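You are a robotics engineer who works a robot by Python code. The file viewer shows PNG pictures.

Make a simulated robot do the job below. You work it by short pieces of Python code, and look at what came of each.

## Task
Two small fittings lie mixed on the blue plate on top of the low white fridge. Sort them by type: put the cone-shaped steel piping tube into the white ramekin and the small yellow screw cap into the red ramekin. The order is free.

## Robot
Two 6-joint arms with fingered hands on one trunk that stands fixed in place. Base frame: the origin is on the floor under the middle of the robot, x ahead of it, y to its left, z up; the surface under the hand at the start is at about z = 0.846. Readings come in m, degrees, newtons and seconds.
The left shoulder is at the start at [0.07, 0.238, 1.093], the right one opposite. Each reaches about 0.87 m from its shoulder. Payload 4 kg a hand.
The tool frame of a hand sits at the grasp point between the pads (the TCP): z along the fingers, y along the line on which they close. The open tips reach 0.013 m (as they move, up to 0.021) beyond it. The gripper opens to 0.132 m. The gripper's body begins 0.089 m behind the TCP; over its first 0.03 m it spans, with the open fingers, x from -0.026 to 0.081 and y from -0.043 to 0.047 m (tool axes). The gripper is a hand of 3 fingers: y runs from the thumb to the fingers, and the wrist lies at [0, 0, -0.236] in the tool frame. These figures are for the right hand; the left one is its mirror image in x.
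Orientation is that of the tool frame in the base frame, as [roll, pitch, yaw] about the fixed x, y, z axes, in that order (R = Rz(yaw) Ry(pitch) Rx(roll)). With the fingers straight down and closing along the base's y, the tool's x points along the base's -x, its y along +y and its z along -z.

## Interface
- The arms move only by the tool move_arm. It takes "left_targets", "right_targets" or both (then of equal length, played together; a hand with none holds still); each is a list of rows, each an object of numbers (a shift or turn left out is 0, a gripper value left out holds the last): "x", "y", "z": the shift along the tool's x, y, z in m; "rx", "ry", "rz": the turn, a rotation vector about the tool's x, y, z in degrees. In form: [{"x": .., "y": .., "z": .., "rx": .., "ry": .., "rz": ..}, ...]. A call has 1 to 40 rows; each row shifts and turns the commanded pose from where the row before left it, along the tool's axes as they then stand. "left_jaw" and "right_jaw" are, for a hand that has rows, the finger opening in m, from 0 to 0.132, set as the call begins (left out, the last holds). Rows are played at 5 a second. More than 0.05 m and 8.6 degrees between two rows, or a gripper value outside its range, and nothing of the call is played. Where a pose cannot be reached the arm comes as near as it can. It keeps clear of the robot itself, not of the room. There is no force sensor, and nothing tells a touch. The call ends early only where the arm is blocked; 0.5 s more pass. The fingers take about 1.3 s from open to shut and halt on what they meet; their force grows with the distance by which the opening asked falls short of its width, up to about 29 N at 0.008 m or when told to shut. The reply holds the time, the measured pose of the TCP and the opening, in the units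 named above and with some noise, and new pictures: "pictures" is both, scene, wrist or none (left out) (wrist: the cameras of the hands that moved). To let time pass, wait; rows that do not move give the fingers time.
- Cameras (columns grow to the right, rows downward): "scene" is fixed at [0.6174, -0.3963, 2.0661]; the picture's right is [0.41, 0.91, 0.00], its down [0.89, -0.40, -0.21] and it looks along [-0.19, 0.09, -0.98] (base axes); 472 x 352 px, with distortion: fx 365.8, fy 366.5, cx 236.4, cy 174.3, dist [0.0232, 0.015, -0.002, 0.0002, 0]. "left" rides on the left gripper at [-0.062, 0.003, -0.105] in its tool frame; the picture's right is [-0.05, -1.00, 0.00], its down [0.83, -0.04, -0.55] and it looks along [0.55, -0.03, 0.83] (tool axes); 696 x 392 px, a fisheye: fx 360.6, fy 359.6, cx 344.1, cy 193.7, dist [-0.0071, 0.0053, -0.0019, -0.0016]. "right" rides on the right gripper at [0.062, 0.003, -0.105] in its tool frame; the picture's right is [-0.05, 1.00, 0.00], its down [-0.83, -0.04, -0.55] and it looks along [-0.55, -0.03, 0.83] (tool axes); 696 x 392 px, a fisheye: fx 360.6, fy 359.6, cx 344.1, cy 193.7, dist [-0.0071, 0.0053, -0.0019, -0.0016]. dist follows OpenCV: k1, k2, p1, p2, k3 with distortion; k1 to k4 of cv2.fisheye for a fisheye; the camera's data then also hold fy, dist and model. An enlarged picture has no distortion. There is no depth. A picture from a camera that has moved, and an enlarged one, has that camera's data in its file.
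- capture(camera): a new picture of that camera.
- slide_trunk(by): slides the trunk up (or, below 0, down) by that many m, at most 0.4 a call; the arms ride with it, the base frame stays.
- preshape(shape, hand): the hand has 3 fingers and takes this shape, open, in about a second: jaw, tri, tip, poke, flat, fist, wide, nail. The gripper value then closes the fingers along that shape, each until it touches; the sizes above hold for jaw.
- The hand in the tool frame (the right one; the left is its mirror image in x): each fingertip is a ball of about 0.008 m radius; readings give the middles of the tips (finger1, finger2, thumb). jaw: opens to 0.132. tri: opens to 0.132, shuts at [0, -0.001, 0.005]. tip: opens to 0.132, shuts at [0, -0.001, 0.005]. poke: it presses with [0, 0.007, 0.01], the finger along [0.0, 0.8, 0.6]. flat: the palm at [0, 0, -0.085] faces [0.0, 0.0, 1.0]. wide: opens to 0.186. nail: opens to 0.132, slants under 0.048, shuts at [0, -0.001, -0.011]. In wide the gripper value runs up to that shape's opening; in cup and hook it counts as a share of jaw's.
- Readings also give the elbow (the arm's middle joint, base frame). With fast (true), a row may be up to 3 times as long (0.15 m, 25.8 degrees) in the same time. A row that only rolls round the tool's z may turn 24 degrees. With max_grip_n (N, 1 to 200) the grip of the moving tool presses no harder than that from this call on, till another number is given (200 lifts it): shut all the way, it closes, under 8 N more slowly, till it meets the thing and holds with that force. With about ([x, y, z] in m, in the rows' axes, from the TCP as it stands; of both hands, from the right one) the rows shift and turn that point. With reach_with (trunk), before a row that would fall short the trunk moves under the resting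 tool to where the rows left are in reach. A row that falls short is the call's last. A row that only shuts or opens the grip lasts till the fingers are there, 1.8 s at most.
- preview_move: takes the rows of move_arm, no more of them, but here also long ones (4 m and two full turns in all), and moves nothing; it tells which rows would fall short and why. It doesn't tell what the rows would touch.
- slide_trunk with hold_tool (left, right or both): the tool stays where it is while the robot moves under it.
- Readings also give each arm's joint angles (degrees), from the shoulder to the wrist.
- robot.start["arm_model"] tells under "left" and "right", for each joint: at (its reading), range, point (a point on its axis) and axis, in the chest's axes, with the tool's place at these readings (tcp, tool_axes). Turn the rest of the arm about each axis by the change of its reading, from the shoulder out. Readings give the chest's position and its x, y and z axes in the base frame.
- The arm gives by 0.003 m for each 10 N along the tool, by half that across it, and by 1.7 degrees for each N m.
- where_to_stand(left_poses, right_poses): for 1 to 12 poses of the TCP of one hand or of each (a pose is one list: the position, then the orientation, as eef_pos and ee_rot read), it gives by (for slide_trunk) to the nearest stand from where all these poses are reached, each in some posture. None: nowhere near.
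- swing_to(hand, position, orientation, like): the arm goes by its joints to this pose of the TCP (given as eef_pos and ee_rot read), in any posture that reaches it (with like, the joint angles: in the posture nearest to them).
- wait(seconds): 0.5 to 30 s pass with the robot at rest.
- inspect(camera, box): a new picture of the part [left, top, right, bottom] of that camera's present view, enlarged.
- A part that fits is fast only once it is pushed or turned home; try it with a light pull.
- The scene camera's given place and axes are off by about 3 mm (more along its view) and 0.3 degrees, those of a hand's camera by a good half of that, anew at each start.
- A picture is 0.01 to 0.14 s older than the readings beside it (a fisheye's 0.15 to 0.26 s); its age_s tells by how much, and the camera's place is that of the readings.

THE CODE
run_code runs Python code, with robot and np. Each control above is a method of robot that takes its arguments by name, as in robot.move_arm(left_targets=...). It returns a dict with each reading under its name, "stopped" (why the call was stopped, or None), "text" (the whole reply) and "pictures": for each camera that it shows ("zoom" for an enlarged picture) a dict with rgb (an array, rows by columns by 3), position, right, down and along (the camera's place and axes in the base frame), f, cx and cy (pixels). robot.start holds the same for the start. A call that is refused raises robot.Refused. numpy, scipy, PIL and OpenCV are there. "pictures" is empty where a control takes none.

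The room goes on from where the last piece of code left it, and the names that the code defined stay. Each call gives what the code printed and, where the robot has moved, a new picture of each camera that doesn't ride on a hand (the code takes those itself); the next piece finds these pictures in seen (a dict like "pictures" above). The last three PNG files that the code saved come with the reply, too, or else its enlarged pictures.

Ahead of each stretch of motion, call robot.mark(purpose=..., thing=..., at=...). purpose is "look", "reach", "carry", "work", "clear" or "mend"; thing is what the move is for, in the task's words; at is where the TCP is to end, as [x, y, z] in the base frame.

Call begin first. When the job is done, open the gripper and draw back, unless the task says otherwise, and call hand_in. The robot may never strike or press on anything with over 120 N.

Request:
begin()

```text
The code runs in /workdir/runs/start0.
time_s: 0.0
left_eef_pos: [0.3128, 0.3271, 1.0873]
left_ee_rot: [-180.0, 0.1, -180.0]
left_finger_gap: 0.132
left_shape: jaw
left_fingertips: [[-0.012, 0.0736, 0.0053], [0.0123, 0.0744, 0.0051], [0.0002, -0.0749, 0.004]]
left_joint angles: [19.6, 146.7, 0.0, 125.0, -31.6, 79.7, -71.4]
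left_elbow: [0.0089, 0.414, 1.3534]
right_eef_pos: [0.3077, -0.4122, 1.19]
right_ee_rot: [-179.9, 0.1, 180.0]
right_finger_gap: 0.1316
right_shape: jaw
right_fingertips: [[0.0118, 0.0739, 0.0052], [-0.0123, 0.0748, 0.0056], [0.0004, -0.0746, 0.0035]]
right_joint angles: [21.8, 141.8, 0.0, 102.3, -35.9, 101.9, 97.7]
right_elbow: [0.0056, -0.4357, 1.3382]
trunk travel left (down, up): [-0.539, 0.401]
chest position: [0.001, -0.0006, 1.0936]
chest axes: [[1.0, 0.0004, -0.0009], [-0.0004, 1.0, 0.0002], [0.0009, -0.0002, 1.0]]
at 0 s; pictures: scene
```

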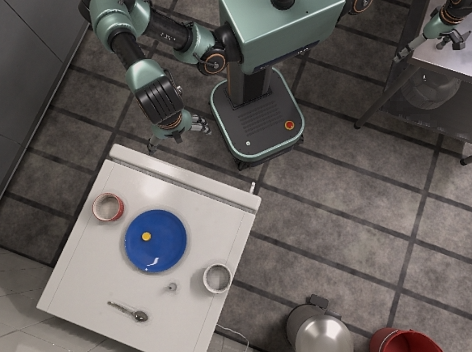

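```python
print(robot.start.keys())
print({k:v for k,v in robot.start.items() if k not in ('pictures','text')})
p=robot.start['pictures']['scene']
print({k:v for k,v in p.items() if k!='rgb'})
r=robot.inspect(camera='scene',box=[80,170,250,335])
print(r['text'])
r=robot.inspect(camera='scene',box=[115,205,195,285])
r=robot.inspect(camera='scene',box=[155,250,235,310])
```

```text
dict_keys(['stopped', 'text', 'time_s', 'left_eef_pos', 'left_ee_rot', 'left_finger_gap', 'left_shape', 'left_fingertips', 'left_joint angles', 'left_elbow', 'right_eef_pos', 'right_ee_rot', 'right_finger_gap', 'right_shape', 'right_fingertips', 'right_joint angles', 'right_elbow', 'trunk travel left (down, up)', 'chest position', 'chest axes', 'pictures', 'arm_model'])
{'stopped': None, 'time_s': 0.0, 'left_eef_pos': [0.3128, 0.3271, 1.0873], 'left_ee_rot': [-180.0, 0.1, -180.0], 'left_finger_gap': 0.132, 'left_shape': 'jaw', 'left_fingertips': [[-0.012, 0.0736, 0.0053], [0.0123, 0.0744, 0.0051], [0.0002, -0.0749, 0.004]], 'left_joint angles': [19.6, 146.7, 0.0, 125.0, -31.6, 79.7, -71.4], 'left_elbow': [0.0089, 0.414, 1.3534], 'right_eef_pos': [0.3077, -0.4122, 1.19], 'right_ee_rot': [-179.9, 0.1, 180.0], 'right_finger_gap': 0.1316, 'right_shape': 'jaw', 'right_fingertips': [[0.0118, 0.0739, 0.0052], [-0.0123, 0.0748, 0.0056], [0.0004, -0.0746, 0.0035]], 'right_joint angles': [21.8, 141.8, 0.0, 102.3, -35.9, 101.9, 97.7], 'right_elbow': [0.0056, -0.4357, 1.3382], 'trunk travel left (down, up)': [-0.539, 0.401], 'chest position': [0.001, -0.0006, 1.0936], 'chest axes': [[1.0, 0.0004, -0.0009], [-0.0004, 1.0, 0.0002], [0.0009, -0.0002, 1.0]], 'arm_model': {'left': {'at': [19.59, 146.68, 0.0, 124.97, -31.6, 79.72, -71.36], 'range': [[-66.0, 170.0], [-23.0, 147.0], [0.0, 0.0], [2.0, 144.0], [-164.0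, 164.0], [-115.0, 115.0], [-172.0, 172.0]], 'point': [[0.069, 0.1681, 0.0005], [0.069, 0.2379, 0.0005], [0.042, 0.2907, 0.0761], [0.0072, 0.414, 0.2627], [0.1106, 0.3957, 0.2701], [0.3107, 0.3282, 0.2324], [0.3108, 0.328, 0.1774]], 'axis': [[0.0, -1.0, 0.0002], [0.9418, 0.0001, 0.3361], [0.0, 0.0, 0.0], [0.1846, 0.8355, -0.5176], [-0.9327, 0.3149, 0.1756], [0.3195, 0.9476, -0.0021], [-0.0021, 0.0029, 1.0]], 'slides': [False, False, False, False, False, False, False], 'tcp': [0.3112, 0.3275, -0.004], 'tool_axes': [[-1.0, -0.0001, -0.0021], [-0.0001, 1.0, -0.0029], [0.0021, -0.0029, -1.0]]}, 'right': {'at': [21.76, 141.81, 0.0, 102.26, -35.94, 101.95, 97.7], 'range': [[-66.0, 170.0], [-23.0, 147.0], [0.0, 0.0], [2.0, 144.0], [-164.0, 164.0], [-115.0, 115.0], [-172.0, 172.0]], 'point': [[0.069, -0.1677, 0.0005], [0.069, -0.2375, 0.0005], [0.0409, -0.2969, 0.0707], [0.0032, -0.4356, 0.2456], [0.0984, -0.4404, 0.2903], [0.3063, -0.4122, 0.3349], [0.3064, -0.4122, 0.2799]], 'axis': [[0.0, -1.0, 0.0002], [-0.9284, -0.0001, -0.3715], [0.0, 0.0, 0.0], [-0.2297, 0.7861, 0.5739], [0.9693, 0.1314, 0.208], [-0.1342, 0.991, -0.0003], [0.0011, -0.0002, -1.0]], 'slides': [False, False, False, False, False, False, False], 'tcp': [0.3066, -0.4123, 0.0986], 'tool_axes': [[-1.0, -0.0003, -0.0011], [-0.0003, 1.0, -0.0002], [0.0011, -0.0002, -1.0]]}}}
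{'position': array([ 0.6174, -0.3963,  2.0661]), 'right': array([0.4116, 0.9114, 0.    ]), 'down': array([ 0.8915, -0.4026, -0.2078]), 'along': array([-0.1894,  0.0855, -0.9782]), 'f': 365.8, 'cx': 236.4, 'cy': 174.3, 'fy': 366.5, 'dist': array([ 0.0232,  0.015 , -0.002 ,  0.0002,  0.    ]), 'model': 'radial', 'age_s': 0.092}
2.14 times; it has an f, cx and cy of its own
at 0 s; pictures: 002_zoom.png, 003_zoom.png, 004_zoom.png
```

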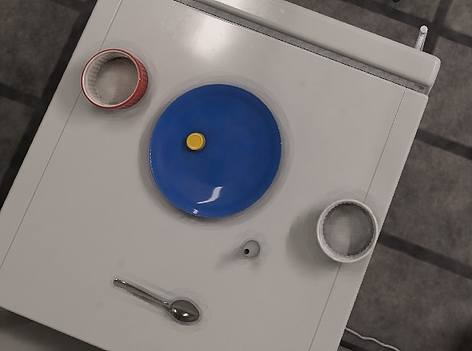

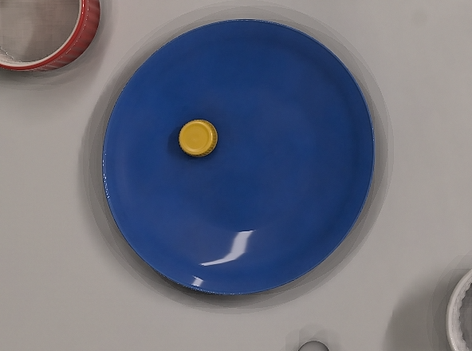

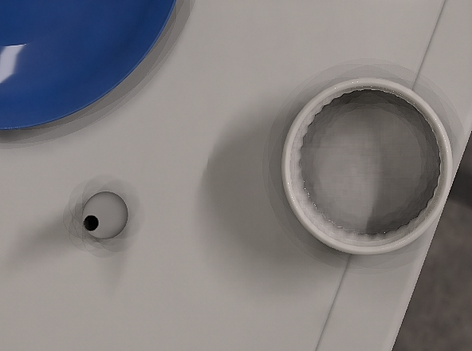

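```python
import cv2
from PIL import Image
def ray(p,u,v):
    if p.get('model')=='fisheye':
        K=np.array([[p['f'],0,p['cx']],[0,p.get('fy',p['f']),p['cy']],[0,0,1]])
        x,y=cv2.fisheye.undistortPoints(np.array([[[u,v]]],float),K,np.array(p['dist'],float))[0,0]
    elif 'dist' in p and p['dist'] is not None and np.any(p['dist']):
        K=np.array([[p['f'],0,p['cx']],[0,p.get('fy',p['f']),p['cy']],[0,0,1]])
        x,y=cv2.undistortPoints(np.array([[[u,v]]],float),K,np.array(p['dist'],float))[0,0]
    else:
        x,y=(u-p['cx'])/p['f'],(v-p['cy'])/p.get('fy',p['f'])
    d=x*np.array(p['right'])+y*np.array(p['down'])+np.array(p['along'])
    return np.array(p['position']),d/np.linalg.norm(d)
def atz(p,u,v,z):
    o,d=ray(p,u,v); return o+d*(z-o[2])/d[2]
def meta(p): return {k:v for k,v in p.items() if k!='rgb'}
zc=robot.inspect(camera='scene',box=[152,272,192,302])['pictures']['zoom']
zy=robot.inspect(camera='scene',box=[126,222,166,252])['pictures']['zoom']
print(meta(zc)); print(meta(zy))
w0=robot.capture(camera='right')['pictures']['right']
print(meta(w0))
Image.fromarray(zc['rgb']).save('a.png');Image.fromarray(zy['rgb']).save('b.png');Image.fromarray(w0['rgb']).save('c.png')
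S=robot.start['pictures']['scene']
for n,(u,v) in dict(cap=(146,237),cone=(172,287),red=(108,207),white=(217,278),plate=(156,241),spoon=(140,316),c1=(110,158),c2=(257,212),c3=(38,308)).items(): print(n,atz(S,u,v,0.846).round(3))
```

```text
{'position': array([ 0.6174, -0.3963,  2.0661]), 'right': array([0.4116, 0.9114, 0.    ]), 'down': array([ 0.8915, -0.4026, -0.2078]), 'along': array([-0.1894,  0.0855, -0.9782]), 'f': 4289.2, 'cx': 990.0, 'cy': -1142.4, 'age_s': 0.092}
{'position': array([ 0.6174, -0.3963,  2.0661]), 'right': array([0.4116, 0.9114, 0.    ]), 'down': array([ 0.8915, -0.4026, -0.2078]), 'along': array([-0.1894,  0.0855, -0.9782]), 'f': 4289.2, 'cx': 1294.0, 'cy': -558.0, 'age_s': 0.092}
{'position': array([ 0.2456, -0.4096,  1.2944]), 'right': array([ 0.0528,  0.9986, -0.0013]), 'down': array([ 0.8315, -0.0432,  0.5538]), 'along': array([ 0.5529, -0.0304, -0.8326]), 'f': 360.6, 'cx': 344.1, 'cy': 193.7, 'fy': 359.6, 'dist': array([-0.0071,  0.0053, -0.0019, -0.0016]), 'model': 'fisheye', 'age_s': 0.251}
cap [ 0.451 -0.647  0.846]
cone [ 0.632 -0.629  0.846]
red [ 0.307 -0.726  0.846]
white [ 0.666 -0.487  0.846]
plate [ 0.476 -0.622  0.846]
spoon [ 0.671 -0.752  0.846]
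c1 [ 0.151 -0.662  0.846]
c2 [ 0.526 -0.28   0.846]
c3 [ 0.516 -1.033  0.846]
at 0 s; pictures: a.png, b.png, c.png
```

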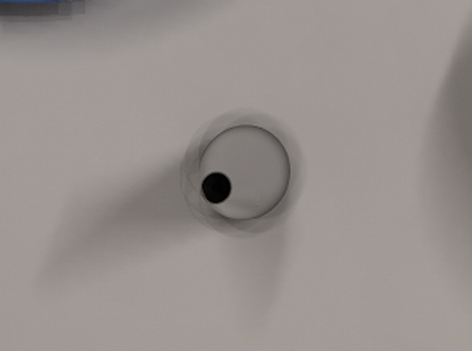

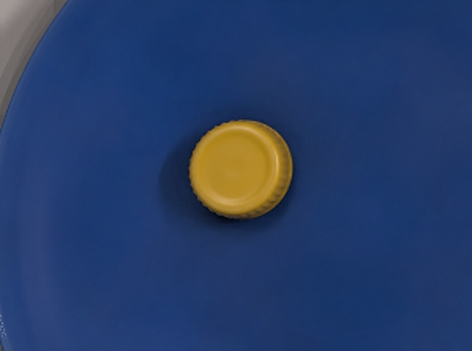

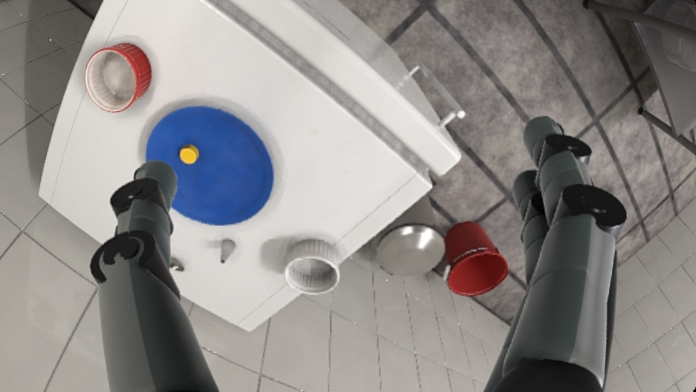

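```python
wc=robot.inspect(camera='right',box=[196,228,260,276])['pictures']['zoom']
wy=robot.inspect(camera='right',box=[157,130,221,178])['pictures']['zoom']
wp=robot.inspect(camera='right',box=[70,30,350,310])['pictures']['zoom']
for q in (wc,wy,wp): print(meta(q),q['rgb'].shape)
```

```text
{'position': array([ 0.2456, -0.4096,  1.2944]), 'right': array([ 0.0528,  0.9986, -0.0013]), 'down': array([ 0.8315, -0.0432,  0.5538]), 'along': array([ 0.5529, -0.0304, -0.8326]), 'f': 2596.4, 'cx': 1234.7, 'cy': -99.9, 'age_s': 0.251} (696, 696, 3)
{'position': array([ 0.2456, -0.4096,  1.2944]), 'right': array([ 0.0528,  0.9986, -0.0013]), 'down': array([ 0.8315, -0.0432,  0.5538]), 'along': array([ 0.5529, -0.0304, -0.8326]), 'f': 2596.4, 'cx': 1561.2, 'cy': 664.0, 'age_s': 0.251} (696, 696, 3)
{'position': array([ 0.2456, -0.4096,  1.2944]), 'right': array([ 0.0528,  0.9986, -0.0013]), 'down': array([ 0.8315, -0.0432,  0.5538]), 'along': array([ 0.5529, -0.0304, -0.8326]), 'f': 647.2, 'cx': 684.6, 'cy': 414.6, 'age_s': 0.251} (696, 696, 3)
at 0 s; pictures: 008_zoom.png, 009_zoom.png, 010_zoom.png
```

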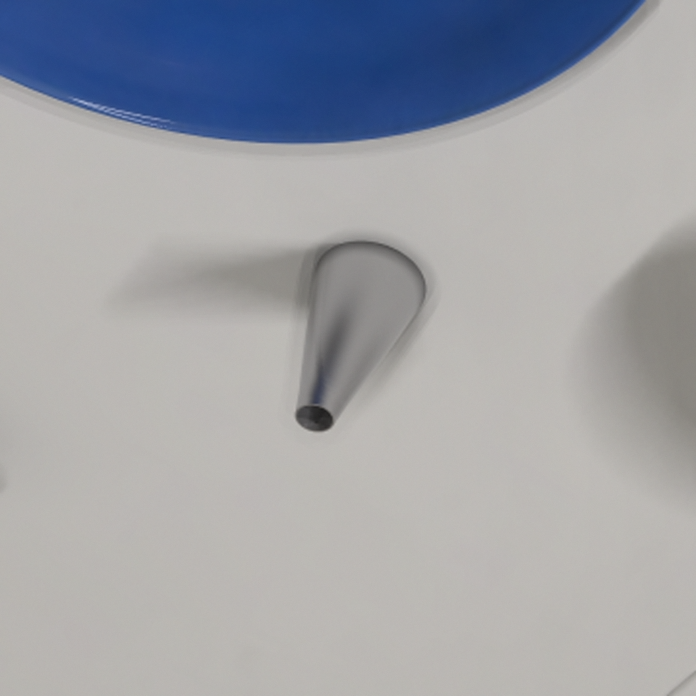

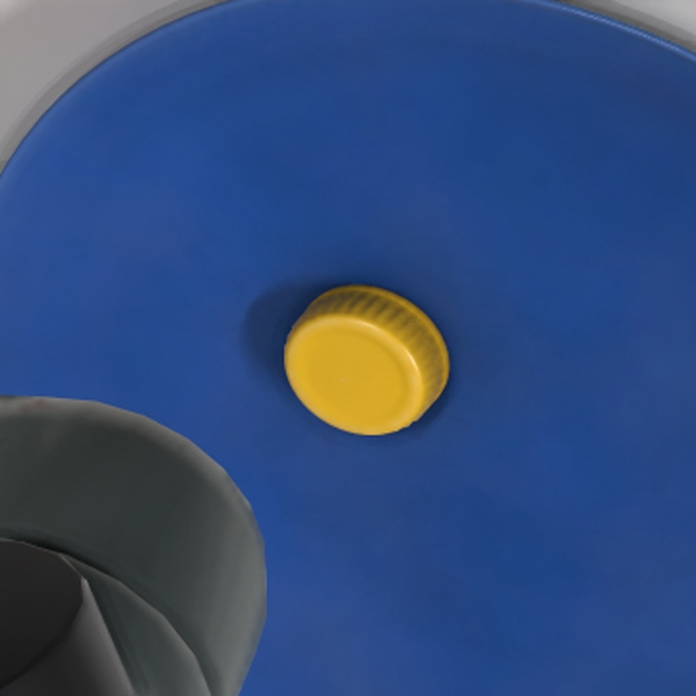

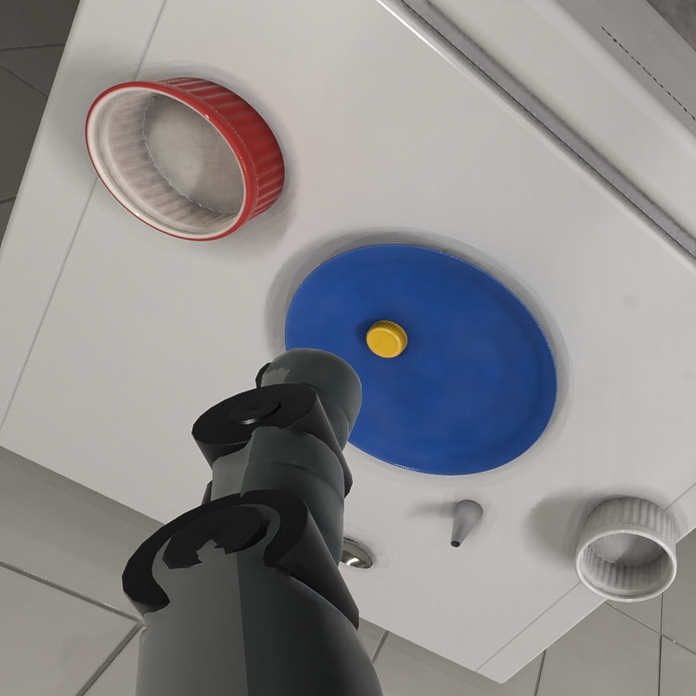

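```python
def tri(*obs):
    A=np.zeros((3,3));b=np.zeros(3);rs=[]
    for p,u,v in obs:
        o,d=ray(p,u,v);M=np.eye(3)-np.outer(d,d);A+=M;b+=M@o;rs.append((o,M))
    x=np.linalg.solve(A,b);return x,[round(float(np.linalg.norm(M@(x-o))),4) for o,M in rs]
def proj(p,X):
    d=np.asarray(X,float)-p['position'];c=np.array([d@p['right'],d@p['down'],d@p['along']])
    if p.get('model')=='fisheye':
        K=np.array([[p['f'],0,p['cx']],[0,p['fy'],p['cy']],[0,0,1]])
        return cv2.fisheye.distortPoints(np.array([[c[:2]/c[2]]]),K,np.array(p['dist'],float))[0,0]
    return np.array([p['f']*c[0]/c[2]+p['cx'],p.get('fy',p['f'])*c[1]/c[2]+p['cy']])
print('cone tip',tri((zc,216,187),(wc,314,417)))
print('cone base',tri((zc,245,172),(wc,370,287)))
print('cap top',tri((zy,234,167),(wy,353,375)))
for z in (0.846,):
    print([atz(zc,*q,z).round(4) for q in [(245,172),(245,125),(245,220),(291,172)]])
    print([atz(wc,*q,z).round(4) for q in [(370,287),(360,241),(426,290),(315,275)]])
zr=robot.inspect(camera='scene',box=[80,186,136,228])['pictures']['zoom']
zw=robot.inspect(camera='scene',box=[189,257,245,299])['pictures']['zoom']
ww=robot.inspect(camera='right',box=[275,230,350,305])['pictures']['zoom']
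wr=robot.inspect(camera='right',box=[75,35,160,120])['pictures']['zoom']
def cat(*qs):
    H=max(q['rgb'].shape[0] for q in qs)
    return np.hstack([np.pad(q['rgb'],((0,H-q['rgb'].shape[0]),(0,0),(0,0))) for q in qs])
Image.fromarray(cat(zr,zw)).save('a.png');Image.fromarray(ww['rgb']).save('b.png');Image.fromarray(wr['rgb']).save('c.png')
```

```text
cone tip (array([ 0.63134055, -0.62552966,  0.89655715]), [0.0007, 0.0007])
cone base (array([ 0.63143853, -0.62494313,  0.85579405]), [0.0008, 0.0008])
cap top (array([ 0.45179388, -0.64136439,  0.87167674]), [0.0002, 0.0002])
[array([ 0.6318, -0.626 ,  0.846 ]), array([ 0.6204, -0.6214,  0.846 ]), array([ 0.6434, -0.6308,  0.846 ]), array([ 0.637 , -0.6146,  0.846 ])]
[array([ 0.6399, -0.6306,  0.846 ]), array([ 0.626 , -0.6295,  0.846 ]), array([ 0.6415, -0.6179,  0.846 ]), array([ 0.6356, -0.6423,  0.846 ])]
at 0 s; pictures: a.png, b.png, c.png
```

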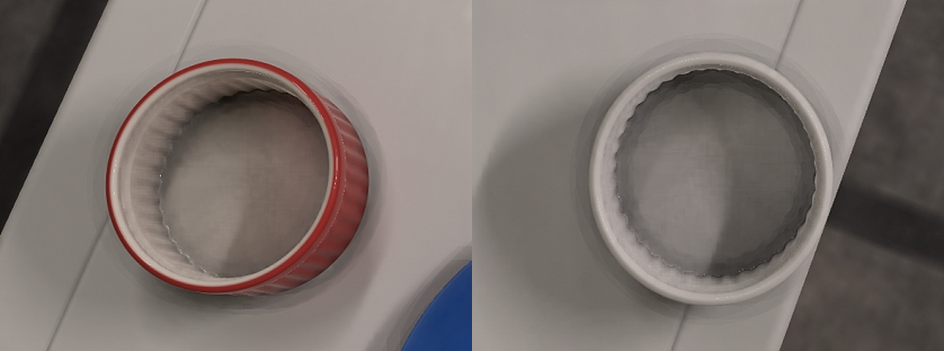

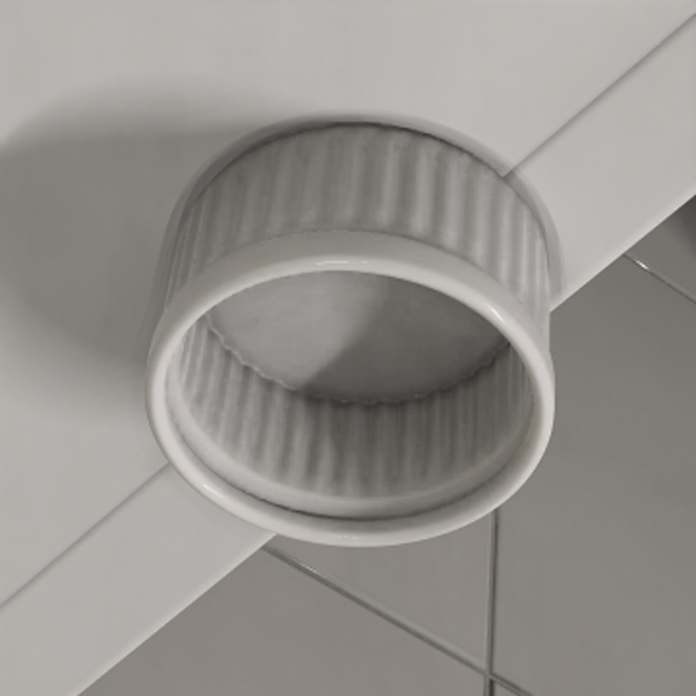

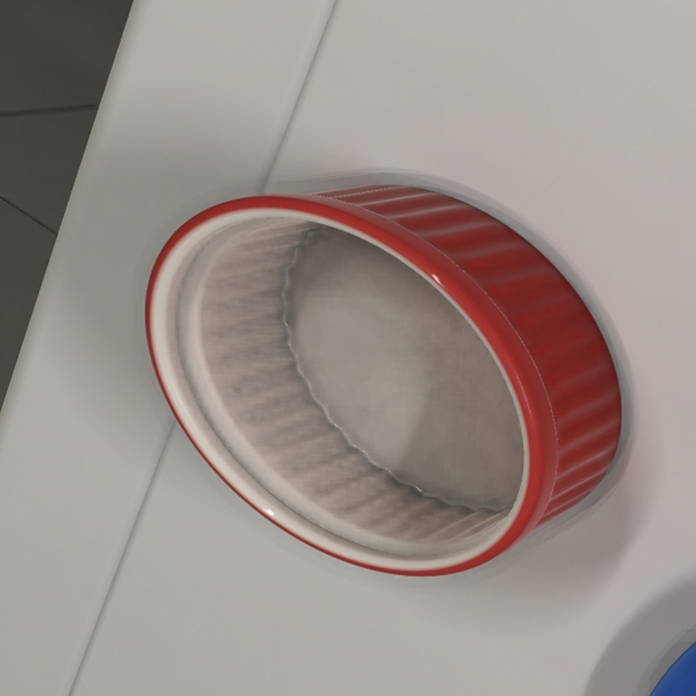

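```python
from scipy.optimize import least_squares
def fitcirc(obs,x0,fixz=None):
    def f(x):
        z=x[2] if fixz is None else fixz
        r=[np.linalg.norm(atz(p,u,v,z)[:2]-x[:2])-x[3] for p,pts in obs for u,v in pts]
        if fixz is not None: r.append(x[2]-fixz)
        return r
    s=least_squares(f,x0);return s.x.round(4),np.abs(s.fun).max().round(4)
o_r=[(zr,[(107,170),(225,59),(341,170),(222,292),(140,95),(305,87),(142,260)]),(wr,[(146,310),(260,196),(420,576),(549,440),(450,272),(250,505)])]
o_w=[(zw,[(590-472,175),(712-472,53),(833-472,180),(712-472,304),(625-472,91),(798-472,90),(626-472,268)]),(ww,[(146,400),(350,245),(555,405),(355,546),(200,497),(500,501)])]
print('red',fitcirc(o_r,[.31,-.72,.89,.045]))
print('white',fitcirc(o_w,[.66,-.48,.89,.045]))
for z in (0.846,0.85,0.856):
    print(z,'white base',fitcirc([(ww,[(185,205),(260,142),(355,122),(450,140),(510,180),(545,240)])],[.66,-.48,.85,.04],z),
      'red base',fitcirc([(wr,[(400,187),(500,222),(580,300),(621,400),(600,470)])],[.31,-.72,.85,.04],z))
print('cap top',fitcirc([(zy,[(190,168),(236,121),(279,167),(234,213)]),(wy,[(286,362),(340,316),(420,388),(370,434)])],[.45,-.64,.87,.013]))
for z in (0.85,0.855,0.86):print('cap base',fitcirc([(zy,[(293,168),(278,135),(275,205)]),(wy,[(350,286),(410,305),(449,365),(310,305)])],[.45,-.64,.86,.014],z))
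print('cone base',fitcirc([(zc,[(245,125),(245,220),(291,172),(212,140),(278,205),(278,140)]),(wc,[(360,241),(426,290),(315,272),(328,249),(405,256)])],[.63,-.625,.85,.012]))
print('cone tip',fitcirc([(zc,[(201,187),(231,187),(216,171),(216,204)]),(wc,[(295,415),(334,420),(313,403),(315,432)])],[.63,-.625,.89,.004]))
# edges for surface height
print('corner far-left', tri((S,257,212),(w0,431,183)))
print('spoon', atz(S,140,316,.85))
```

```text
red (array([ 0.3179, -0.7153,  0.8986,  0.0449]), np.float64(0.0015))
white (array([ 0.6644, -0.4826,  0.8984,  0.0448]), np.float64(0.002))
0.846 white base (array([ 0.6734, -0.4857,  0.846 ,  0.0441]), np.float64(0.0004)) red base (array([ 0.3193, -0.7211,  0.846 ,  0.0417]), np.float64(0.0006))
0.85 white base (array([ 0.6696, -0.4851,  0.85  ,  0.0437]), np.float64(0.0004)) red base (array([ 0.3187, -0.7183,  0.85  ,  0.0413]), np.float64(0.0006))
0.856 white base (array([ 0.6638, -0.484 ,  0.856 ,  0.0431]), np.float64(0.0004)) red base (array([ 0.3177, -0.7142,  0.856 ,  0.0407]), np.float64(0.0006))
cap top (array([ 0.4519, -0.6412,  0.8719,  0.0121]), np.float64(0.0005))
cap base (array([ 0.4542, -0.6446,  0.85  ,  0.0124]), np.float64(0.0037))
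cap base (array([ 0.4534, -0.6432,  0.855 ,  0.0127]), np.float64(0.0021))
cap base (array([ 0.4526, -0.6419,  0.86  ,  0.0133]), np.float64(0.0007))
cone base (array([ 0.6317, -0.6256,  0.8545,  0.0127]), np.float64(0.0008))
cone tip (array([ 0.6315, -0.6255,  0.8967,  0.0041]), np.float64(0.0009))
corner far-left (array([ 0.52843429, -0.28788287,  0.84799595]), [0.008, 0.008])
spoon [ 0.6705035  -0.75129788  0.85      ]
at 0 s; pictures: none, as the robot has not moved
```

```python
from scipy.spatial.transform import Rotation as Rot, Slerp
R0=Rot.from_euler('xyz',[180,0,180],degrees=True)
def ori(yaw,tilt):  # tilt>0: fingers point outward along yaw direction
    return Rot.from_euler('z',yaw,degrees=True)*Rot.from_euler('y',-tilt,degrees=True)*R0
cmd=[np.array(robot.start['right_eef_pos']),Rot.from_euler('xyz',robot.start['right_ee_rot'],degrees=True)]
def rows_from(poses,start=None):
    p,R=start or cmd; rows=[]
    for q,Q in poses:
        d=R.inv().apply(np.asarray(q)-p); rv=(R.inv()*Q).as_rotvec(degrees=True)
        rows.append(dict(x=float(d[0]),y=float(d[1]),z=float(d[2]),rx=float(rv[0]),ry=float(rv[1]),rz=float(rv[2])))
        p,R=np.asarray(q),Q
    return rows
print(ori(-35,20).as_matrix().round(2))
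for tilt in (12,16,20,25):
    P=[([.452,-.641,.96],ori(-35,0)),([.452,-.641,.872],ori(-35,0)),([.452,-.641,.94],ori(-35,0)),([.318,-.715,.94],ori(-35,0)),([.318,-.715,.875],ori(-35,0)),([.318,-.715,.95],ori(-35,0)),
       ([.61,-.61,.95],ori(-35,tilt)),([.632,-.625,.875],ori(-35,tilt)),([.632,-.625,.94],ori(-35,tilt)),([.664,-.483,.94],ori(-25,tilt)),([.664,-.483,.88],ori(-25,tilt))]
    print(tilt,robot.preview_move(right_targets=rows_from(P))['text'])
zh=robot.inspect(camera='scene',box=[130,85,230,160])
```

```text
[[-0.77  0.57  0.28]
 [ 0.54  0.82 -0.2 ]
 [-0.34  0.   -0.94]]
12 right hand would fall short: row 4, 5, 6, 7, 8, 9, 10, 11 (row 4: the arm can't take that pose from this posture; short by 0.07 m and 0.0 degrees; another posture of the arm reaches the last pose; with reach_with the robot looks for a place from which the rows are in reach)
right fingertips at the last pose, as now bent (base frame): [[0.685, -0.411, 0.873], [0.706, -0.421, 0.878], [0.633, -0.551, 0.876]]
16 right hand would fall short: row 4, 5, 6, 7, 10, 11 (row 4: the arm can't take that pose from this posture; short by 0.07 m and 0.0 degrees; another posture of the arm reaches the last pose; with reach_with the robot looks for a place from which the rows are in reach)
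right fingertips at the last pose, as now bent (base frame): [[0.686, -0.411, 0.872], [0.706, -0.421, 0.879], [0.633, -0.551, 0.876]]
20 right hand would fall short: row 4, 5, 6, 7, 10, 11 (row 4: the arm can't take that pose from this posture; short by 0.07 m and 0.0 degrees; another posture of the arm reaches the last pose; with reach_with the robot looks for a place from which the rows are in reach)
right fingertips at the last pose, as now bent (base frame): [[0.686, -0.412, 0.871], [0.707, -0.421, 0.88], [0.633, -0.551, 0.876]]
25 right hand would fall short: row 4, 5, 6, 7, 10 (row 4: the arm can't take that pose from this posture; short by 0.07 m and 0.0 degrees; another posture of the arm reaches the last pose; with reach_with the robot looks for a place from which the rows are in reach)
right fingertips at the last pose, as now bent (base frame): [[0.687, -0.412, 0.871], [0.706, -0.421, 0.881], [0.633, -0.551, 0.876]]
at 0 s; pictures: scene, 019_zoom.png
```

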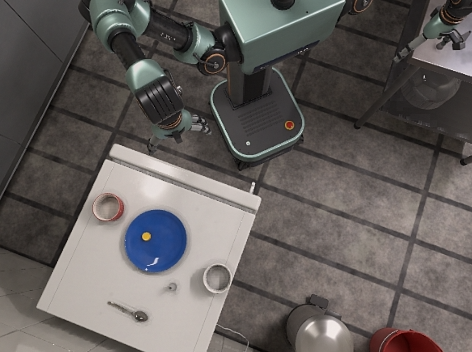

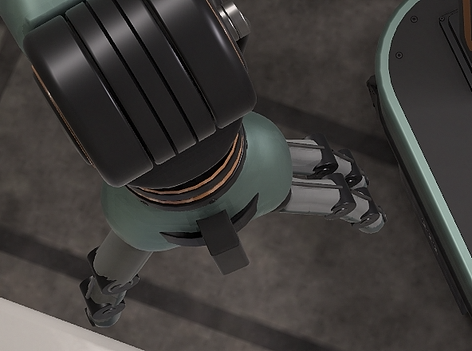

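```python
M=robot.start['arm_model']['right']
AT=np.array(M['at']);RNG=np.array(M['range']);PT=np.array(M['point']);AX=np.array(M['axis'])
CH=np.array(robot.start['chest position'])
def fk(q,dz=0,full=False):
    R=np.eye(3);t=np.zeros(3);pts=[]
    for i in range(7):
        pts.append(R@PT[i]+t+CH+[0,0,dz])
        if i==2: continue
        Ri=Rot.from_rotvec(AX[i]/np.linalg.norm(AX[i])*np.radians(q[i]-AT[i])).as_matrix()
        t=R@(PT[i]-Ri@PT[i])+t;R=R@Ri
    p=R@np.array(M['tcp'])+t+CH+[0,0,dz];Q=R@np.array(M['tool_axes']).T
    return (p,Q,pts) if full else (p,Q)
def ik(p,Q,q0,dz=0):
    idx=[0,1,3,4,5,6]
    def f(x):
        q=np.zeros(7);q[idx]=x;a,B=fk(q,dz)
        return np.r_[a-p,0.2*Rot.from_matrix(B.T@Q.as_matrix()).as_rotvec()]
    s=least_squares(f,np.array(q0)[idx]);q=np.zeros(7);q[idx]=s.x
    return q,np.linalg.norm(s.fun)
def track(P,dz=0,q=None,start=None,show=True):
    q=AT.copy() if q is None else np.array(q,float);p0,Q0=start or cmd
    for p,Q in P:
        sl=Slerp([0,1],Rot.concatenate([Q0,Q]))
        for s in np.linspace(0,1,6)[1:]:
            q,e=ik(p0+(np.array(p)-p0)*s,sl(s),q,dz)
        p0,Q0=np.array(p),Q
        if show:print(np.round(p,3),q.round(0),round(e,4),'LIMIT' if np.any(q<RNG[:,0]) or np.any(q>RNG[:,1]) else '', 'elbow',fk(q,dz,True)[2][3].round(2))
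    return q
np.set_printoptions(suppress=True,linewidth=150)
track(P)
```

```text
[ 0.452 -0.641  0.96 ] [-24. 122.   0.  67. -52.  80. 105.] 0.0  elbow [ 0.17 -0.51  1.24]
[ 0.452 -0.641  0.872] [-32. 118.   0.  70. -53.  69. 106.] 0.0  elbow [ 0.18 -0.52  1.21]
[ 0.452 -0.641  0.94 ] [-25. 120.   0.  68. -53.  77. 106.] 0.0  elbow [ 0.17 -0.51  1.23]
[ 0.318 -0.715  0.94 ] [ 17.  90.   0.  61. -98. 110.  95.] 0.025  elbow [ 0.1  -0.56  1.1 ]
[ 0.318 -0.715  0.875] [  3.  90.   0.  60. -91. 100.  95.] 0.0312  elbow [ 0.1  -0.56  1.1 ]
[ 0.318 -0.715  0.95 ] [ 19.  90.   0.  61. -99. 112.  95.] 0.0233  elbow [ 0.1  -0.56  1.1 ]
[ 0.61 -0.61  0.95] [  56.   43.    0.   68. -158.  104.  103.] 0.0  elbow [ 0.28 -0.45  0.99]
[ 0.632 -0.625  0.875] [  53.   40.    0.   59. -159.   92.  102.] 0.0  elbow [ 0.28 -0.45  0.97]
[ 0.632 -0.625  0.94 ] [  62.   40.    0.   58. -163.   99.   99.] 0.0  elbow [ 0.3  -0.44  1.  ]
[ 0.664 -0.483  0.94 ] [  57.   27.    0.   73. -167.  107.  102.] 0.0 LIMIT elbow [ 0.33 -0.39  0.97]
[ 0.664 -0.483  0.88 ] [  50.   28.    0.   74. -165.  101.  103.] 0.0 LIMIT elbow [ 0.31 -0.39  0.93]
at 0 s; pictures: none, as the robot has not moved
```

```python
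qc=track(P[:3],show=False)
for dz in (0,-0.1,-0.2):
  for yaw,tilt in ((-35,0),(-60,8),(-60,12),(-60,16),(-75,12)):
    out=[]
    for z in (0.94,0.875):
        q,e=ik(np.array([.318,-.715,z]),ori(yaw,tilt),[-10,120,0,70,-60,85,100],dz);out+= [q.round(0),round(e,3)]
    print('red',dz,yaw,tilt,*out)
for dz in (0,-0.1):
  for name,xy,yaw in (('cone',(.632,-.625),-35),('white',(.664,-.483),-25)):
    for tilt in (8,12,16,20,25):
      out=[]
      for z in (0.94,0.875):
        q,e=ik(np.array([*xy,z]),ori(yaw,tilt),[-50,130,0,50,-30,70,100],dz);out+= [q.round(0),round(e,3)]
      print(name,dz,yaw,tilt,*out)
```

```text
red 0 -35 0 [ 17.  90.   0.  61. -98. 110.  95.] 0.025 [  3.  90.   0.  60. -91. 100.  95.] 0.031
red 0 -60 8 [  17.   90.    0.   64. -101.  108.  123.] 0.044 [  3.  90.   0.  63. -95.  97. 123.] 0.05
red 0 -60 12 [  17.   90.    0.   66. -103.  107.  124.] 0.053 [  3.  90.   0.  65. -97.  96. 125.] 0.06
red 0 -60 16 [  17.   90.    0.   68. -105.  106.  126.] 0.062 [   3.   90.    0.   67. -100.   95.  128.] 0.069
red 0 -75 12 [  16.   90.    0.   68. -105.  108.  141.] 0.048 [  3.  90.   0.  68. -99.  97. 143.] 0.054
red -0.1 -35 0 [ 28.  95.   0.  65. -98. 117.  97.] 0.0 [  24.   90.    0.   63. -101.  115.   96.] 0.018
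red -0.1 -60 8 [  37.   90.    0.   69. -110.  121.  122.] 0.017 [  24.   90.    0.   66. -104.  113.  122.] 0.037
red -0.1 -60 12 [  37.   90.    0.   71. -111.  120.  123.] 0.026 [  24.   90.    0.   67. -106.  112.  124.] 0.046
red -0.1 -60 16 [  37.   90.    0.   72. -113.  119.  124.] 0.035 [  24.   90.    0.   69. -108.  111.  125.] 0.055
red -0.1 -75 12 [  35.   90.    0.   72. -112.  120.  139.] 0.021 [  23.   90.    0.   69. -108.  113.  140.] 0.041
red -0.2 -35 0 [ -2. 121.   0.  47. -65. 109.  87.] 0.0 [ 13. 108.   0.  60. -80. 110.  95.] 0.0
red -0.2 -60 8 [ 14. 116.   0.  62. -78. 108. 120.] 0.0 [  43.   90.    0.   71. -112.  124.  122.] 0.003
red -0.2 -60 12 [ 22. 112.   0.  68. -86. 109. 123.] 0.0 [  43.   90.    0.   73. -113.  123.  122.] 0.011
red -0.2 -60 16 [ 30. 107.   0.  73. -95. 111. 126.] 0.0 [  43.   90.    0.   74. -115.  122.  123.] 0.02
red -0.2 -75 12 [ 18. 114.   0.  67. -85. 108. 138.] 0.0 [  41.   90.    0.   74. -115.  124.  138.] 0.007
cone 0 -35 8 [-75. 146.   0.  11.  -9.  81.  91.] 0.01 [-82. 145.   0.  11.  -5.  76.  91.] 0.007
cone 0 -35 12 [-71. 145.   0.  17. -11.  76.  92.] 0.0 [-73. 144.   0.  26. -11.  66.  93.] 0.0
cone 0 -35 16 [-59. 144.   0.  38. -20.  63.  97.] 0.0 [-64. 143.   0.  41. -18.  55.  97.] 0.0
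cone 0 -35 20 [-53. 142.   0.  48. -27.  54. 101.] 0.0 [-59. 141.   0.  50. -25.  47. 101.] 0.0
cone 0 -35 25 [-47. 140.   0.  58. -36.  46. 108.] 0.0 [-54. 140.   0.  59. -34.  38. 109.] 0.0
white 0 -25 8 [-59. 156.   0.  42. -13.  69.  97.] 0.0 [-64. 156.   0.  45. -12.  61.  97.] 0.0
white 0 -25 12 [-54. 155.   0.  52. -17.  60. 100.] 0.0 [-60. 155.   0.  54. -16.  53. 100.] 0.0
white 0 -25 16 [-50. 155.   0.  59. -21.  53. 103.] 0.0 [-56. 154.   0.  61. -21.  45. 104.] 0.0
white 0 -25 20 [-47. 154.   0.  66. -26.  46. 107.] 0.0 [-53. 153.   0.  68. -26.  38. 108.] 0.0
white 0 -25 25 [-44. 153.   0.  73. -33.  38. 114.] 0.0 [-50. 152.   0.  74. -35.  30. 116.] 0.0
cone -0.1 -35 8 [-65. 147.   0.  11. -14.  87.  92.] 0.023 [-71. 146.   0.  11. -11.  84.  91.] 0.013
cone -0.1 -35 12 [-65. 147.   0.  11. -14.  86.  92.] 0.012 [-71. 146.   0.  11. -11.  82.  91.] 0.003
cone -0.1 -35 16 [-65. 147.   0.  11. -14.  84.  92.] 0.001 [-58. 144.   0.  33. -20.  68.  96.] 0.0
cone -0.1 -35 20 [-50. 145.   0.  35. -24.  69.  98.] 0.0 [-51. 143.   0.  45. -26.  59. 101.] 0.0
cone -0.1 -35 25 [-42. 143.   0.  49. -32.  59. 103.] 0.0 [-45. 141.   0.  56. -35.  50. 107.] 0.0
white -0.1 -25 8 [-61. 158.   0.  22. -11.  87.  95.] 0.0 [-58. 157.   0.  38. -13.  74.  97.] 0.0
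white -0.1 -25 12 [-51. 157.   0.  39. -16.  76.  98.] 0.0 [-52. 156.   0.  49. -17.  65. 100.] 0.0
white -0.1 -25 16 [-46. 157.   0.  49. -19.  67. 101.] 0.0 [-48. 155.   0.  57. -21.  57. 103.] 0.0
white -0.1 -25 20 [-41. 156.   0.  58. -23.  60. 104.] 0.0 [-44. 154.   0.  64. -25.  50. 106.] 0.0
white -0.1 -25 25 [-37. 155.   0.  66. -29.  51. 108.] 0.0 [-41. 153.   0.  72. -32.  42. 112.] 0.0
at 0 s; pictures: none, as the robot has not moved
```

```python
for yaw in (-35,-20,0):
  for tilt in (-8,-11,-14,-17):
    out=[]
    for z in (0.93,0.88):
        q,e=ik(np.array([.318,-.715,z]),ori(yaw,tilt),[-10,120,0,70,-60,85,100]);out+= [q.round(0),round(e,3)]
    print('red',yaw,tilt,*out)
for yaw in (0,15,30,45):
  for tilt in (22,25,28,31):
    out=[]
    for z in (0.935,0.885):
        q,e=ik(np.array([.664,-.483,z]),ori(yaw,tilt),[-50,140,0,50,-30,60,100]);out+= [q.round(1),round(e,3)]
    print('white',yaw,tilt,*out)
for yaw in (-20,-10,0,10):
  for tilt in (20,25,28):
    out=[]
    for z in (0.935,0.88):
        q,e=ik(np.array([.632,-.625,z]),ori(yaw,tilt),[-50,140,0,50,-30,60,100]);out+= [q.round(1),round(e,3)]
    print('cone',yaw,tilt,*out)
```

```text
red -35 -8 [ 14.  90.   0.  61. -96. 111.  95.] 0.006 [  4.  90.   0.  60. -91. 103.  95.] 0.01
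red -35 -11 [  1.  97.   0.  60. -84. 106.  95.] 0.0 [  3.  90.   0.  60. -91. 104.  95.] 0.002
red -35 -14 [-14. 105.   0.  55. -70. 101.  91.] 0.0 [-18. 102.   0.  56. -70.  95.  92.] 0.0
red -35 -17 [-25. 110.   0.  49. -60. 100.  87.] 0.0 [-31. 108.   0.  51. -58.  94.  87.] 0.0
red -20 -8 [ 14.  90.   0.  62. -98. 111.  81.] 0.006 [  4.  90.   0.  62. -93. 103.  81.] 0.011
red -20 -11 [  5.  95.   0.  62. -89. 107.  82.] 0.0 [  3.  90.   0.  62. -93. 105.  82.] 0.003
red -20 -14 [-12. 104.   0.  58. -75. 101.  79.] 0.0 [-15. 101.   0.  60. -76.  96.  80.] 0.0
red -20 -17 [-22. 109.   0.  54. -66. 100.  76.] 0.0 [-27. 107.   0.  56. -65.  93.  77.] 0.0
red 0 -8 [ 13.  90.   0.  64. -99. 111.  63.] 0.009 [  3.  90.   0.  64. -95. 103.  63.] 0.014
red 0 -11 [  13.   90.    0.   65. -100.  112.   63.] 0.003 [  3.  90.   0.  65. -96. 104.  64.] 0.007
red 0 -14 [ -3.  99.   0.  64. -86. 104.  64.] 0.0 [  3.  90.   0.  66. -97. 105.  65.] 0.0
red 0 -17 [-13. 106.   0.  62. -78. 101.  63.] 0.0 [-18. 103.   0.  63. -78.  95.  64.] 0.0
white 0 22 [-46.2 148.9   0.   66.4 -16.2  43.7  72.6] 0.0 [-51.1 148.5   0.   67.6 -14.4  37.9  71.1] 0.0
white 0 25 [-44.1 147.4   0.   70.4 -17.9  38.9  73.3] 0.0 [-49.2 147.    0.   71.4 -15.8  33.   71.4] 0.0
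white 0 28 [-42.2 145.8   0.   74.  -19.8  34.2  74. ] 0.0 [-47.6 145.5   0.   74.8 -17.4  28.3  71.7] 0.0
white 0 31 [-40.5 144.2   0.   77.4 -22.1  29.7  75. ] 0.0 [-46.2 143.9   0.   78.  -19.1  23.7  72.2] 0.0
white 15 22 [-48.5 147.5   0.   61.2  -7.8  49.1  50.7] 0.0 [-53.3 147.1   0.   62.5  -5.2  43.6  48.1] 0.0
white 15 25 [-46.5 145.8   0.   64.8  -7.6  45.   49.6] 0.0 [-51.6 145.4   0.   65.8  -4.3  39.5  46.3] 0.0
white 15 28 [-44.7 144.1   0.   68.   -7.2  41.   48.1] 0.0 [-50.  143.7   0.   68.9  -3.2  35.6  44. ] 0.0
white 15 31 [-43.1 142.2   0.   71.   -6.6  37.2  46.4] 0.0 [-48.7 141.9   0.   71.6  -1.5  32.   41.1] 0.0
white 30 22 [-52.9 147.2   0.   53.1  -0.4  57.6  31. ] 0.0 [-57.5 146.8   0.   54.6   2.5  52.4  28.1] 0.0
white 30 25 [-51.3 145.6   0.   56.1   1.   54.6  29. ] 0.0 [-56.1 145.2   0.   57.3   4.4  49.5  25.5] 0.0
white 30 28 [-49.8 143.9   0.   58.8   2.6  51.7  26.7] 0.0 [-54.9 143.6   0.   59.7   6.6  46.9  22.5] 0.0
white 30 31 [-48.5 142.2   0.   61.2   4.5  49.1  24.2] 0.0 [-53.8 141.9   0.   61.8   9.2  44.5  19.2] 0.0
white 45 22 [-60.  147.9   0.   40.9   6.1  69.2  13.8] 0.0 [-64.2 147.5   0.   42.8   8.6  64.   11.1] 0.0
white 45 25 [-58.9 146.5   0.   43.1   8.2  67.3  11.7] 0.0 [-63.4 146.1   0.   44.6  11.1  62.5   8.6] 0.0
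white 45 28 [-58.  145.1   0.   45.   10.4  65.8   9.6] 0.0 [-62.7 144.8   0.   46.2  13.7  61.2   6. ] 0.0
white 45 31 [-57.2 143.7   0.   46.6  12.8  64.4   7.2] 0.0 [-62.3 143.4   0.   47.5  16.5  60.3   3.3] 0.0
cone -20 20 [-53.5 140.    0.   46.7 -20.4  54.4  81.4] 0.0 [-58.7 139.4   0.   48.5 -17.9  48.1  80.3] 0.0
cone -20 25 [-47.5 137.3   0.   56.4 -27.1  45.3  85.4] 0.0 [-53.3 136.7   0.   57.6 -24.4  38.8  84. ] 0.0
cone -20 28 [-44.5 135.6   0.   61.3 -31.6  40.4  88.2] 0.0 [-50.6 135.1   0.   62.2 -28.9  33.8  86.9] 0.0
cone -10 20 [-55.  139.1   0.   43.5 -15.   56.9  67.5] 0.0 [-60.1 138.5   0.   45.5 -12.1  50.6  65.8] 0.0
cone -10 25 [-48.7 136.1   0.   53.2 -19.8  47.7  69.4] 0.0 [-54.5 135.6   0.   54.5 -16.1  41.5  66.9] 0.0
cone -10 28 [-45.6 134.2   0.   58.  -22.8  42.8  70.7] 0.0 [-51.8 133.8   0.   58.9 -18.5  36.5  67.6] 0.0
cone 0 20 [-58.1 138.8   0.   38.2  -9.   61.2  53.7] 0.0 [-63.  138.2   0.   40.5  -5.7  54.9  51.7] 0.0
cone 0 25 [-51.5 135.6   0.   48.1 -11.9  52.3  53.8] 0.0 [-57.3 135.1   0.   49.5  -7.6  46.3  50.6] 0.0
cone 0 28 [-48.3 133.7   0.   52.8 -13.4  47.6  53.7] 0.0 [-54.5 133.2   0.   53.8  -8.3  41.7  49.7] 0.0
cone 10 20 [-63.6 138.9   0.   29.4  -2.   67.9  40.6] 0.0 [-67.9 138.3   0.   32.6   1.1  61.5  38.4] 0.0
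cone 10 25 [-56.3 135.8   0.   40.4  -3.8  59.1  39.3] 0.0 [-61.8 135.3   0.   42.1   0.6  53.4  36. ] 0.0
cone 10 28 [-53.1 133.9   0.   45.2  -4.2  54.7  38.2] 0.0 [-59.1 133.5   0.   46.4   1.1  49.3  34. ] 0.0
at 0 s; pictures: none, as the robot has not moved
```

```python
from scipy.interpolate import CubicSpline, PchipInterpolator
state=dict(w=np.r_[cmd[0],0,0])  # x,y,z,yaw,tilt
def plan(wps,vmax=0.035,amax=6.0,nmin=3,ease=True):
    W=np.array([state['w']]+[np.array(w,float) for w in wps])
    seg=np.maximum(np.linalg.norm(np.diff(W[:,:3],axis=0),axis=1)/vmax,np.linalg.norm(np.diff(W[:,3:],axis=0),axis=1)/amax)
    s=np.r_[0,np.cumsum(seg)]
    f=PchipInterpolator(s,W) if len(W)>2 else (lambda u:W[0]+np.outer(u/s[-1],W[1]-W[0]))
    u=np.linspace(0,s[-1],400);D=f(u)
    c=np.r_[0,np.cumsum(np.maximum(np.linalg.norm(np.diff(D[:,:3],axis=0),axis=1)/vmax,np.linalg.norm(np.diff(D[:,3:],axis=0),axis=1)/amax))]
    n=max(nmin,int(np.ceil(c[-1]*1.35)))
    t=np.linspace(0,1,n+1)[1:]
    e=0.3*t+0.7*(3*t**2-2*t**3)
    return f(np.interp(e*c[-1],c,u))
def poses(Wd): return [(w[:3],ori(w[3],w[4])) for w in Wd]
last=robot.start
def check(Wd,show=True):
    q=np.array(last['right_joint angles'],float);Q=[]
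    for p,R in poses(Wd):
        q,e=ik(p,R,q,last['chest position'][2]-CH[2]);Q.append(np.r_[q,e*1000])
    Q=np.array(Q)
    if show: print('n',len(Q),'min',Q.min(0).round(1),'max',Q.max(0).round(1),'step',np.abs(np.diff(Q[:,:7],axis=0)).max(0).round(1) if len(Q)>1 else '')
    print(robot.preview_move(right_targets=rows_from(poses(Wd)))['text'])
def go(Wd,**k):
    global last
    P=poses(Wd)
    r=robot.move_arm(right_targets=rows_from(P),**k)
    cmd[0],cmd[1]=P[-1];state['w']=np.array(Wd[-1]);last=r
    print('stopped',r['stopped'],'| pos',r['right_eef_pos'],'cmd',np.round(cmd[0],4),'rot err',np.degrees((cmd[1].inv()*Rot.from_euler('xyz',r['right_ee_rot'],degrees=True)).magnitude()).round(2))
    print('gap',r['right_finger_gap'],'tips',r['right_fingertips'],'q',r['right_joint angles'],'chest',r['chest position'],'t',r['time_s'])
    return r
Wd=plan([[.42,-.60,1.03,-16,0],[.452,-.641,.945,-20,0]])
check(Wd)
robot.mark(purpose='reach',thing='small yellow screw cap',at=[.452,-.641,.875])
r=go(Wd,right_jaw=0.05)
h1=robot.capture(camera='right')['pictures']['right']
print(meta(h1))
Image.fromarray(h1['rgb']).save('a.png')
```

```text
n 15 min [-24.9 119.4   0.   67.5 -60.5  77.8  90.4   0. ] max [ 21.2 140.    0.  101.9 -37.8 102.5 100.4   0. ] step [5.3 3.2 0.  3.5 3.7 3.5 1.5]
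every row is in reach
right fingertips at the last pose, as now bent (base frame): [[0.465, -0.567, 0.94], [0.488, -0.575, 0.94], [0.426, -0.711, 0.941]]
stopped None | pos [0.451, -0.6411, 0.9451] cmd [ 0.452 -0.641  0.945] rot err 0.32
gap 0.0502 tips [[0.0117, 0.0328, 0.0049], [-0.0115, 0.0332, 0.0056], [0.0, -0.034, 0.0041]] q [-24.6, 120.6, 0.0, 67.3, -53.1, 78.3, 90.1] chest [0.0017, 0.001, 1.0923] t 3.6
{'position': array([ 0.394 , -0.6197,  1.0484]), 'right': array([ 0.3893,  0.9211, -0.0014]), 'down': array([ 0.7684, -0.3239,  0.552 ]), 'along': array([ 0.508 , -0.216 , -0.8339]), 'f': 360.6, 'cx': 344.1, 'cy': 193.7, 'fy': 359.6, 'dist': array([-0.0071,  0.0053, -0.0019, -0.0016]), 'model': 'fisheye', 'age_s': 0.25}
at 4 s; pictures: scene, a.png
```

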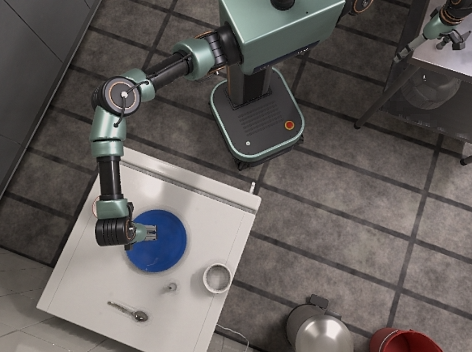

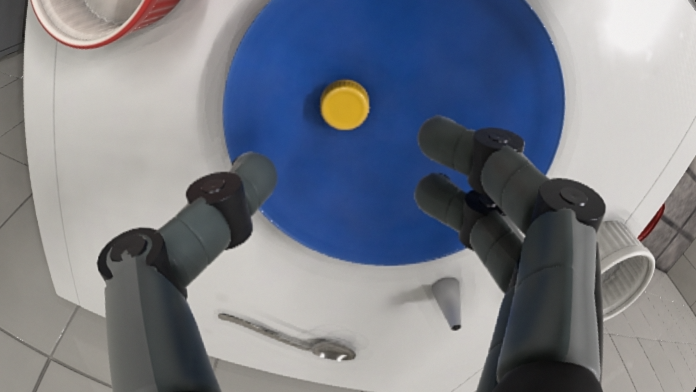

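```python
hy=robot.inspect(camera='right',box=[310,70,380,140])['pictures']['zoom']
hc=robot.inspect(camera='right',box=[410,265,485,340])['pictures']['zoom']
def tool(r): return np.array(r['right_eef_pos']),Rot.from_euler('xyz',r['right_ee_rot'],degrees=True)
tp,tR=tool(last)
def atx(p,u,v,x,T=None):
    tp,tR=T or tool(last)
    o,d=ray(p,u,v);o=tR.inv().apply(o-tp);d=tR.inv().apply(d);return (o+d*(x-o[0])/d[0]).round(4)
for t in last['right_fingertips']: print(t,proj(h1,tp+tR.apply(t)).round(1))
for n,u,v,x in [('thumb dist joint',211,186,0.011),('thumb mid joint',128,249,0.012),('f1 dist',500,138,0.023),('f1 mid',573,195,0.024),('f1 dist outer',524,143,.023),('f1 mid outer',605,205,.024),('th dist outer',186,195,.011),('th mid outer',98,268,.012)]:
    print(n,atx(h1,u,v,x))
```

```text
[0.0117, 0.0328, 0.0049] [447.9 134.1]
[-0.0115, 0.0332, 0.0056] [442.5 190.5]
[0.0, -0.034, 0.0041] [255.1 173.3]
thumb dist joint [ 0.011  -0.0398 -0.0209]
thumb mid joint [ 0.012  -0.0531 -0.0489]
f1 dist [ 0.023   0.0393 -0.0222]
f1 mid [ 0.024   0.0451 -0.0508]
f1 dist outer [ 0.023   0.0452 -0.0252]
f1 mid outer [ 0.024   0.0513 -0.0549]
th dist outer [ 0.011  -0.0463 -0.025 ]
th mid outer [ 0.012  -0.0588 -0.0559]
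at 4 s; pictures: 025_zoom.png, 026_zoom.png
```

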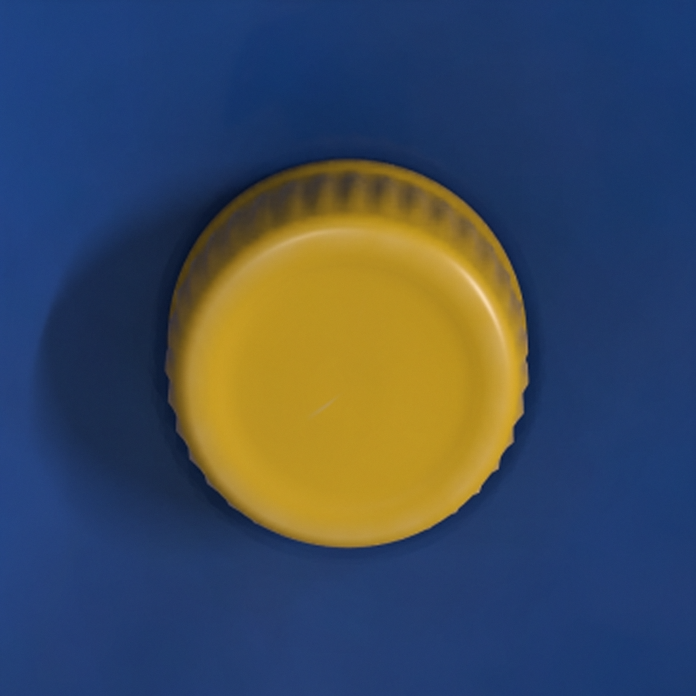

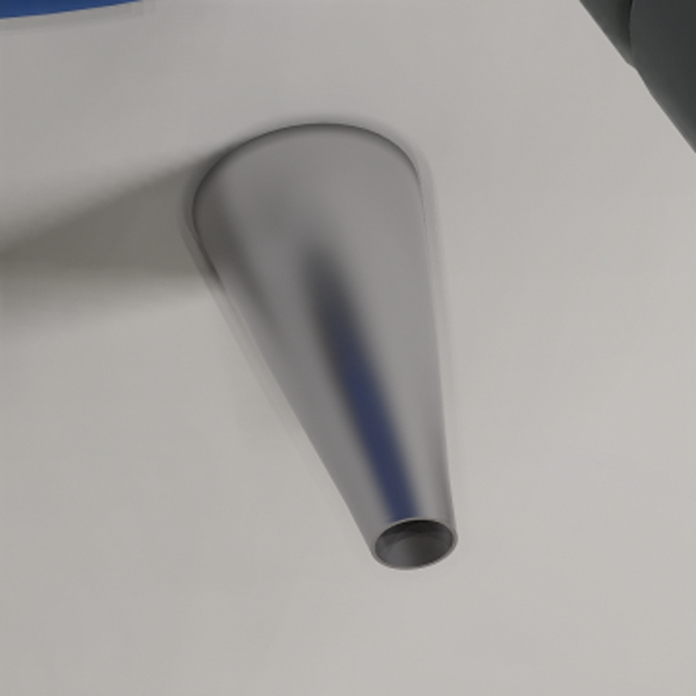

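```python
capT=[(hy,[(177,385),(348,547),(520,380),(348,218)]),(wy,[(286,362),(340,316),(420,388),(370,434)]),(zy,[(190,168),(236,121),(279,167),(234,213)])]
print('cap top hand+hand',fitcirc(capT[:2],[.45,-.64,.87,.013]),'hand+scene',fitcirc([capT[0],capT[2]],[.45,-.64,.87,.013]))
print(tri((hy,348,383),(wy,353,375)),tri((hy,348,383),(zy,234,167)))
capB=[(hy,[(348,159),(230,210),(465,207),(172,305),(524,305)]),(wy,[(350,286),(410,305),(449,365),(310,305),(435,400)])]
print('cap base',fitcirc(capB,[.45,-.64,.86,.013]))
for z in (.85,.855,.86,.865): print(z,fitcirc(capB[:1],[.45,-.64,.86,.013],z))
coB=[(hc,[(320,123),(193,212),(230,155),(400,152),(424,200)]),(wc,[(360,241),(426,290),(315,272),(328,249),(405,256)]),(zc,[(245,125),(245,220),(291,172),(212,140),(278,205),(278,140)])]
print('cone base',fitcirc(coB[:2],[.63,-.625,.85,.012]),fitcirc([coB[0],coB[2]],[.63,-.625,.85,.012]))
print('cone tip',tri((hc,415,543),(wc,314,417)),tri((hc,415,543),(zc,216,187)))
```

```text
cap top hand+hand (array([ 0.4558, -0.6456,  0.8642,  0.0123]), np.float64(0.0004)) hand+scene (array([ 0.4525, -0.6425,  0.8736,  0.0122]), np.float64(0.0018))
(array([ 0.45538824, -0.64545642,  0.8644546 ]), [0.0001, 0.0001]) (array([ 0.45226386, -0.64256083,  0.87321223]), [0.0016, 0.0016])
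cap base (array([ 0.4558, -0.6456,  0.8542,  0.0136]), np.float64(0.0003))
0.85 (array([ 0.4574, -0.6462,  0.85  ,  0.0139]), np.float64(0.0002))
0.855 (array([ 0.4558, -0.6455,  0.855 ,  0.0136]), np.float64(0.0002))
0.86 (array([ 0.4542, -0.6448,  0.86  ,  0.0132]), np.float64(0.0002))
0.865 (array([ 0.4526, -0.6442,  0.865 ,  0.0129]), np.float64(0.0002))
cone base (array([ 0.6352, -0.6283,  0.8507,  0.0126]), np.float64(0.001)) (array([ 0.6321, -0.627 ,  0.8535,  0.0127]), np.float64(0.0023))
cone tip (array([ 0.634699  , -0.62832634,  0.89348379]), [0.0004, 0.0004]) (array([ 0.63174238, -0.6267961 ,  0.89539898]), [0.0017, 0.0017])
at 4 s; pictures: none, as the robot has not moved
```

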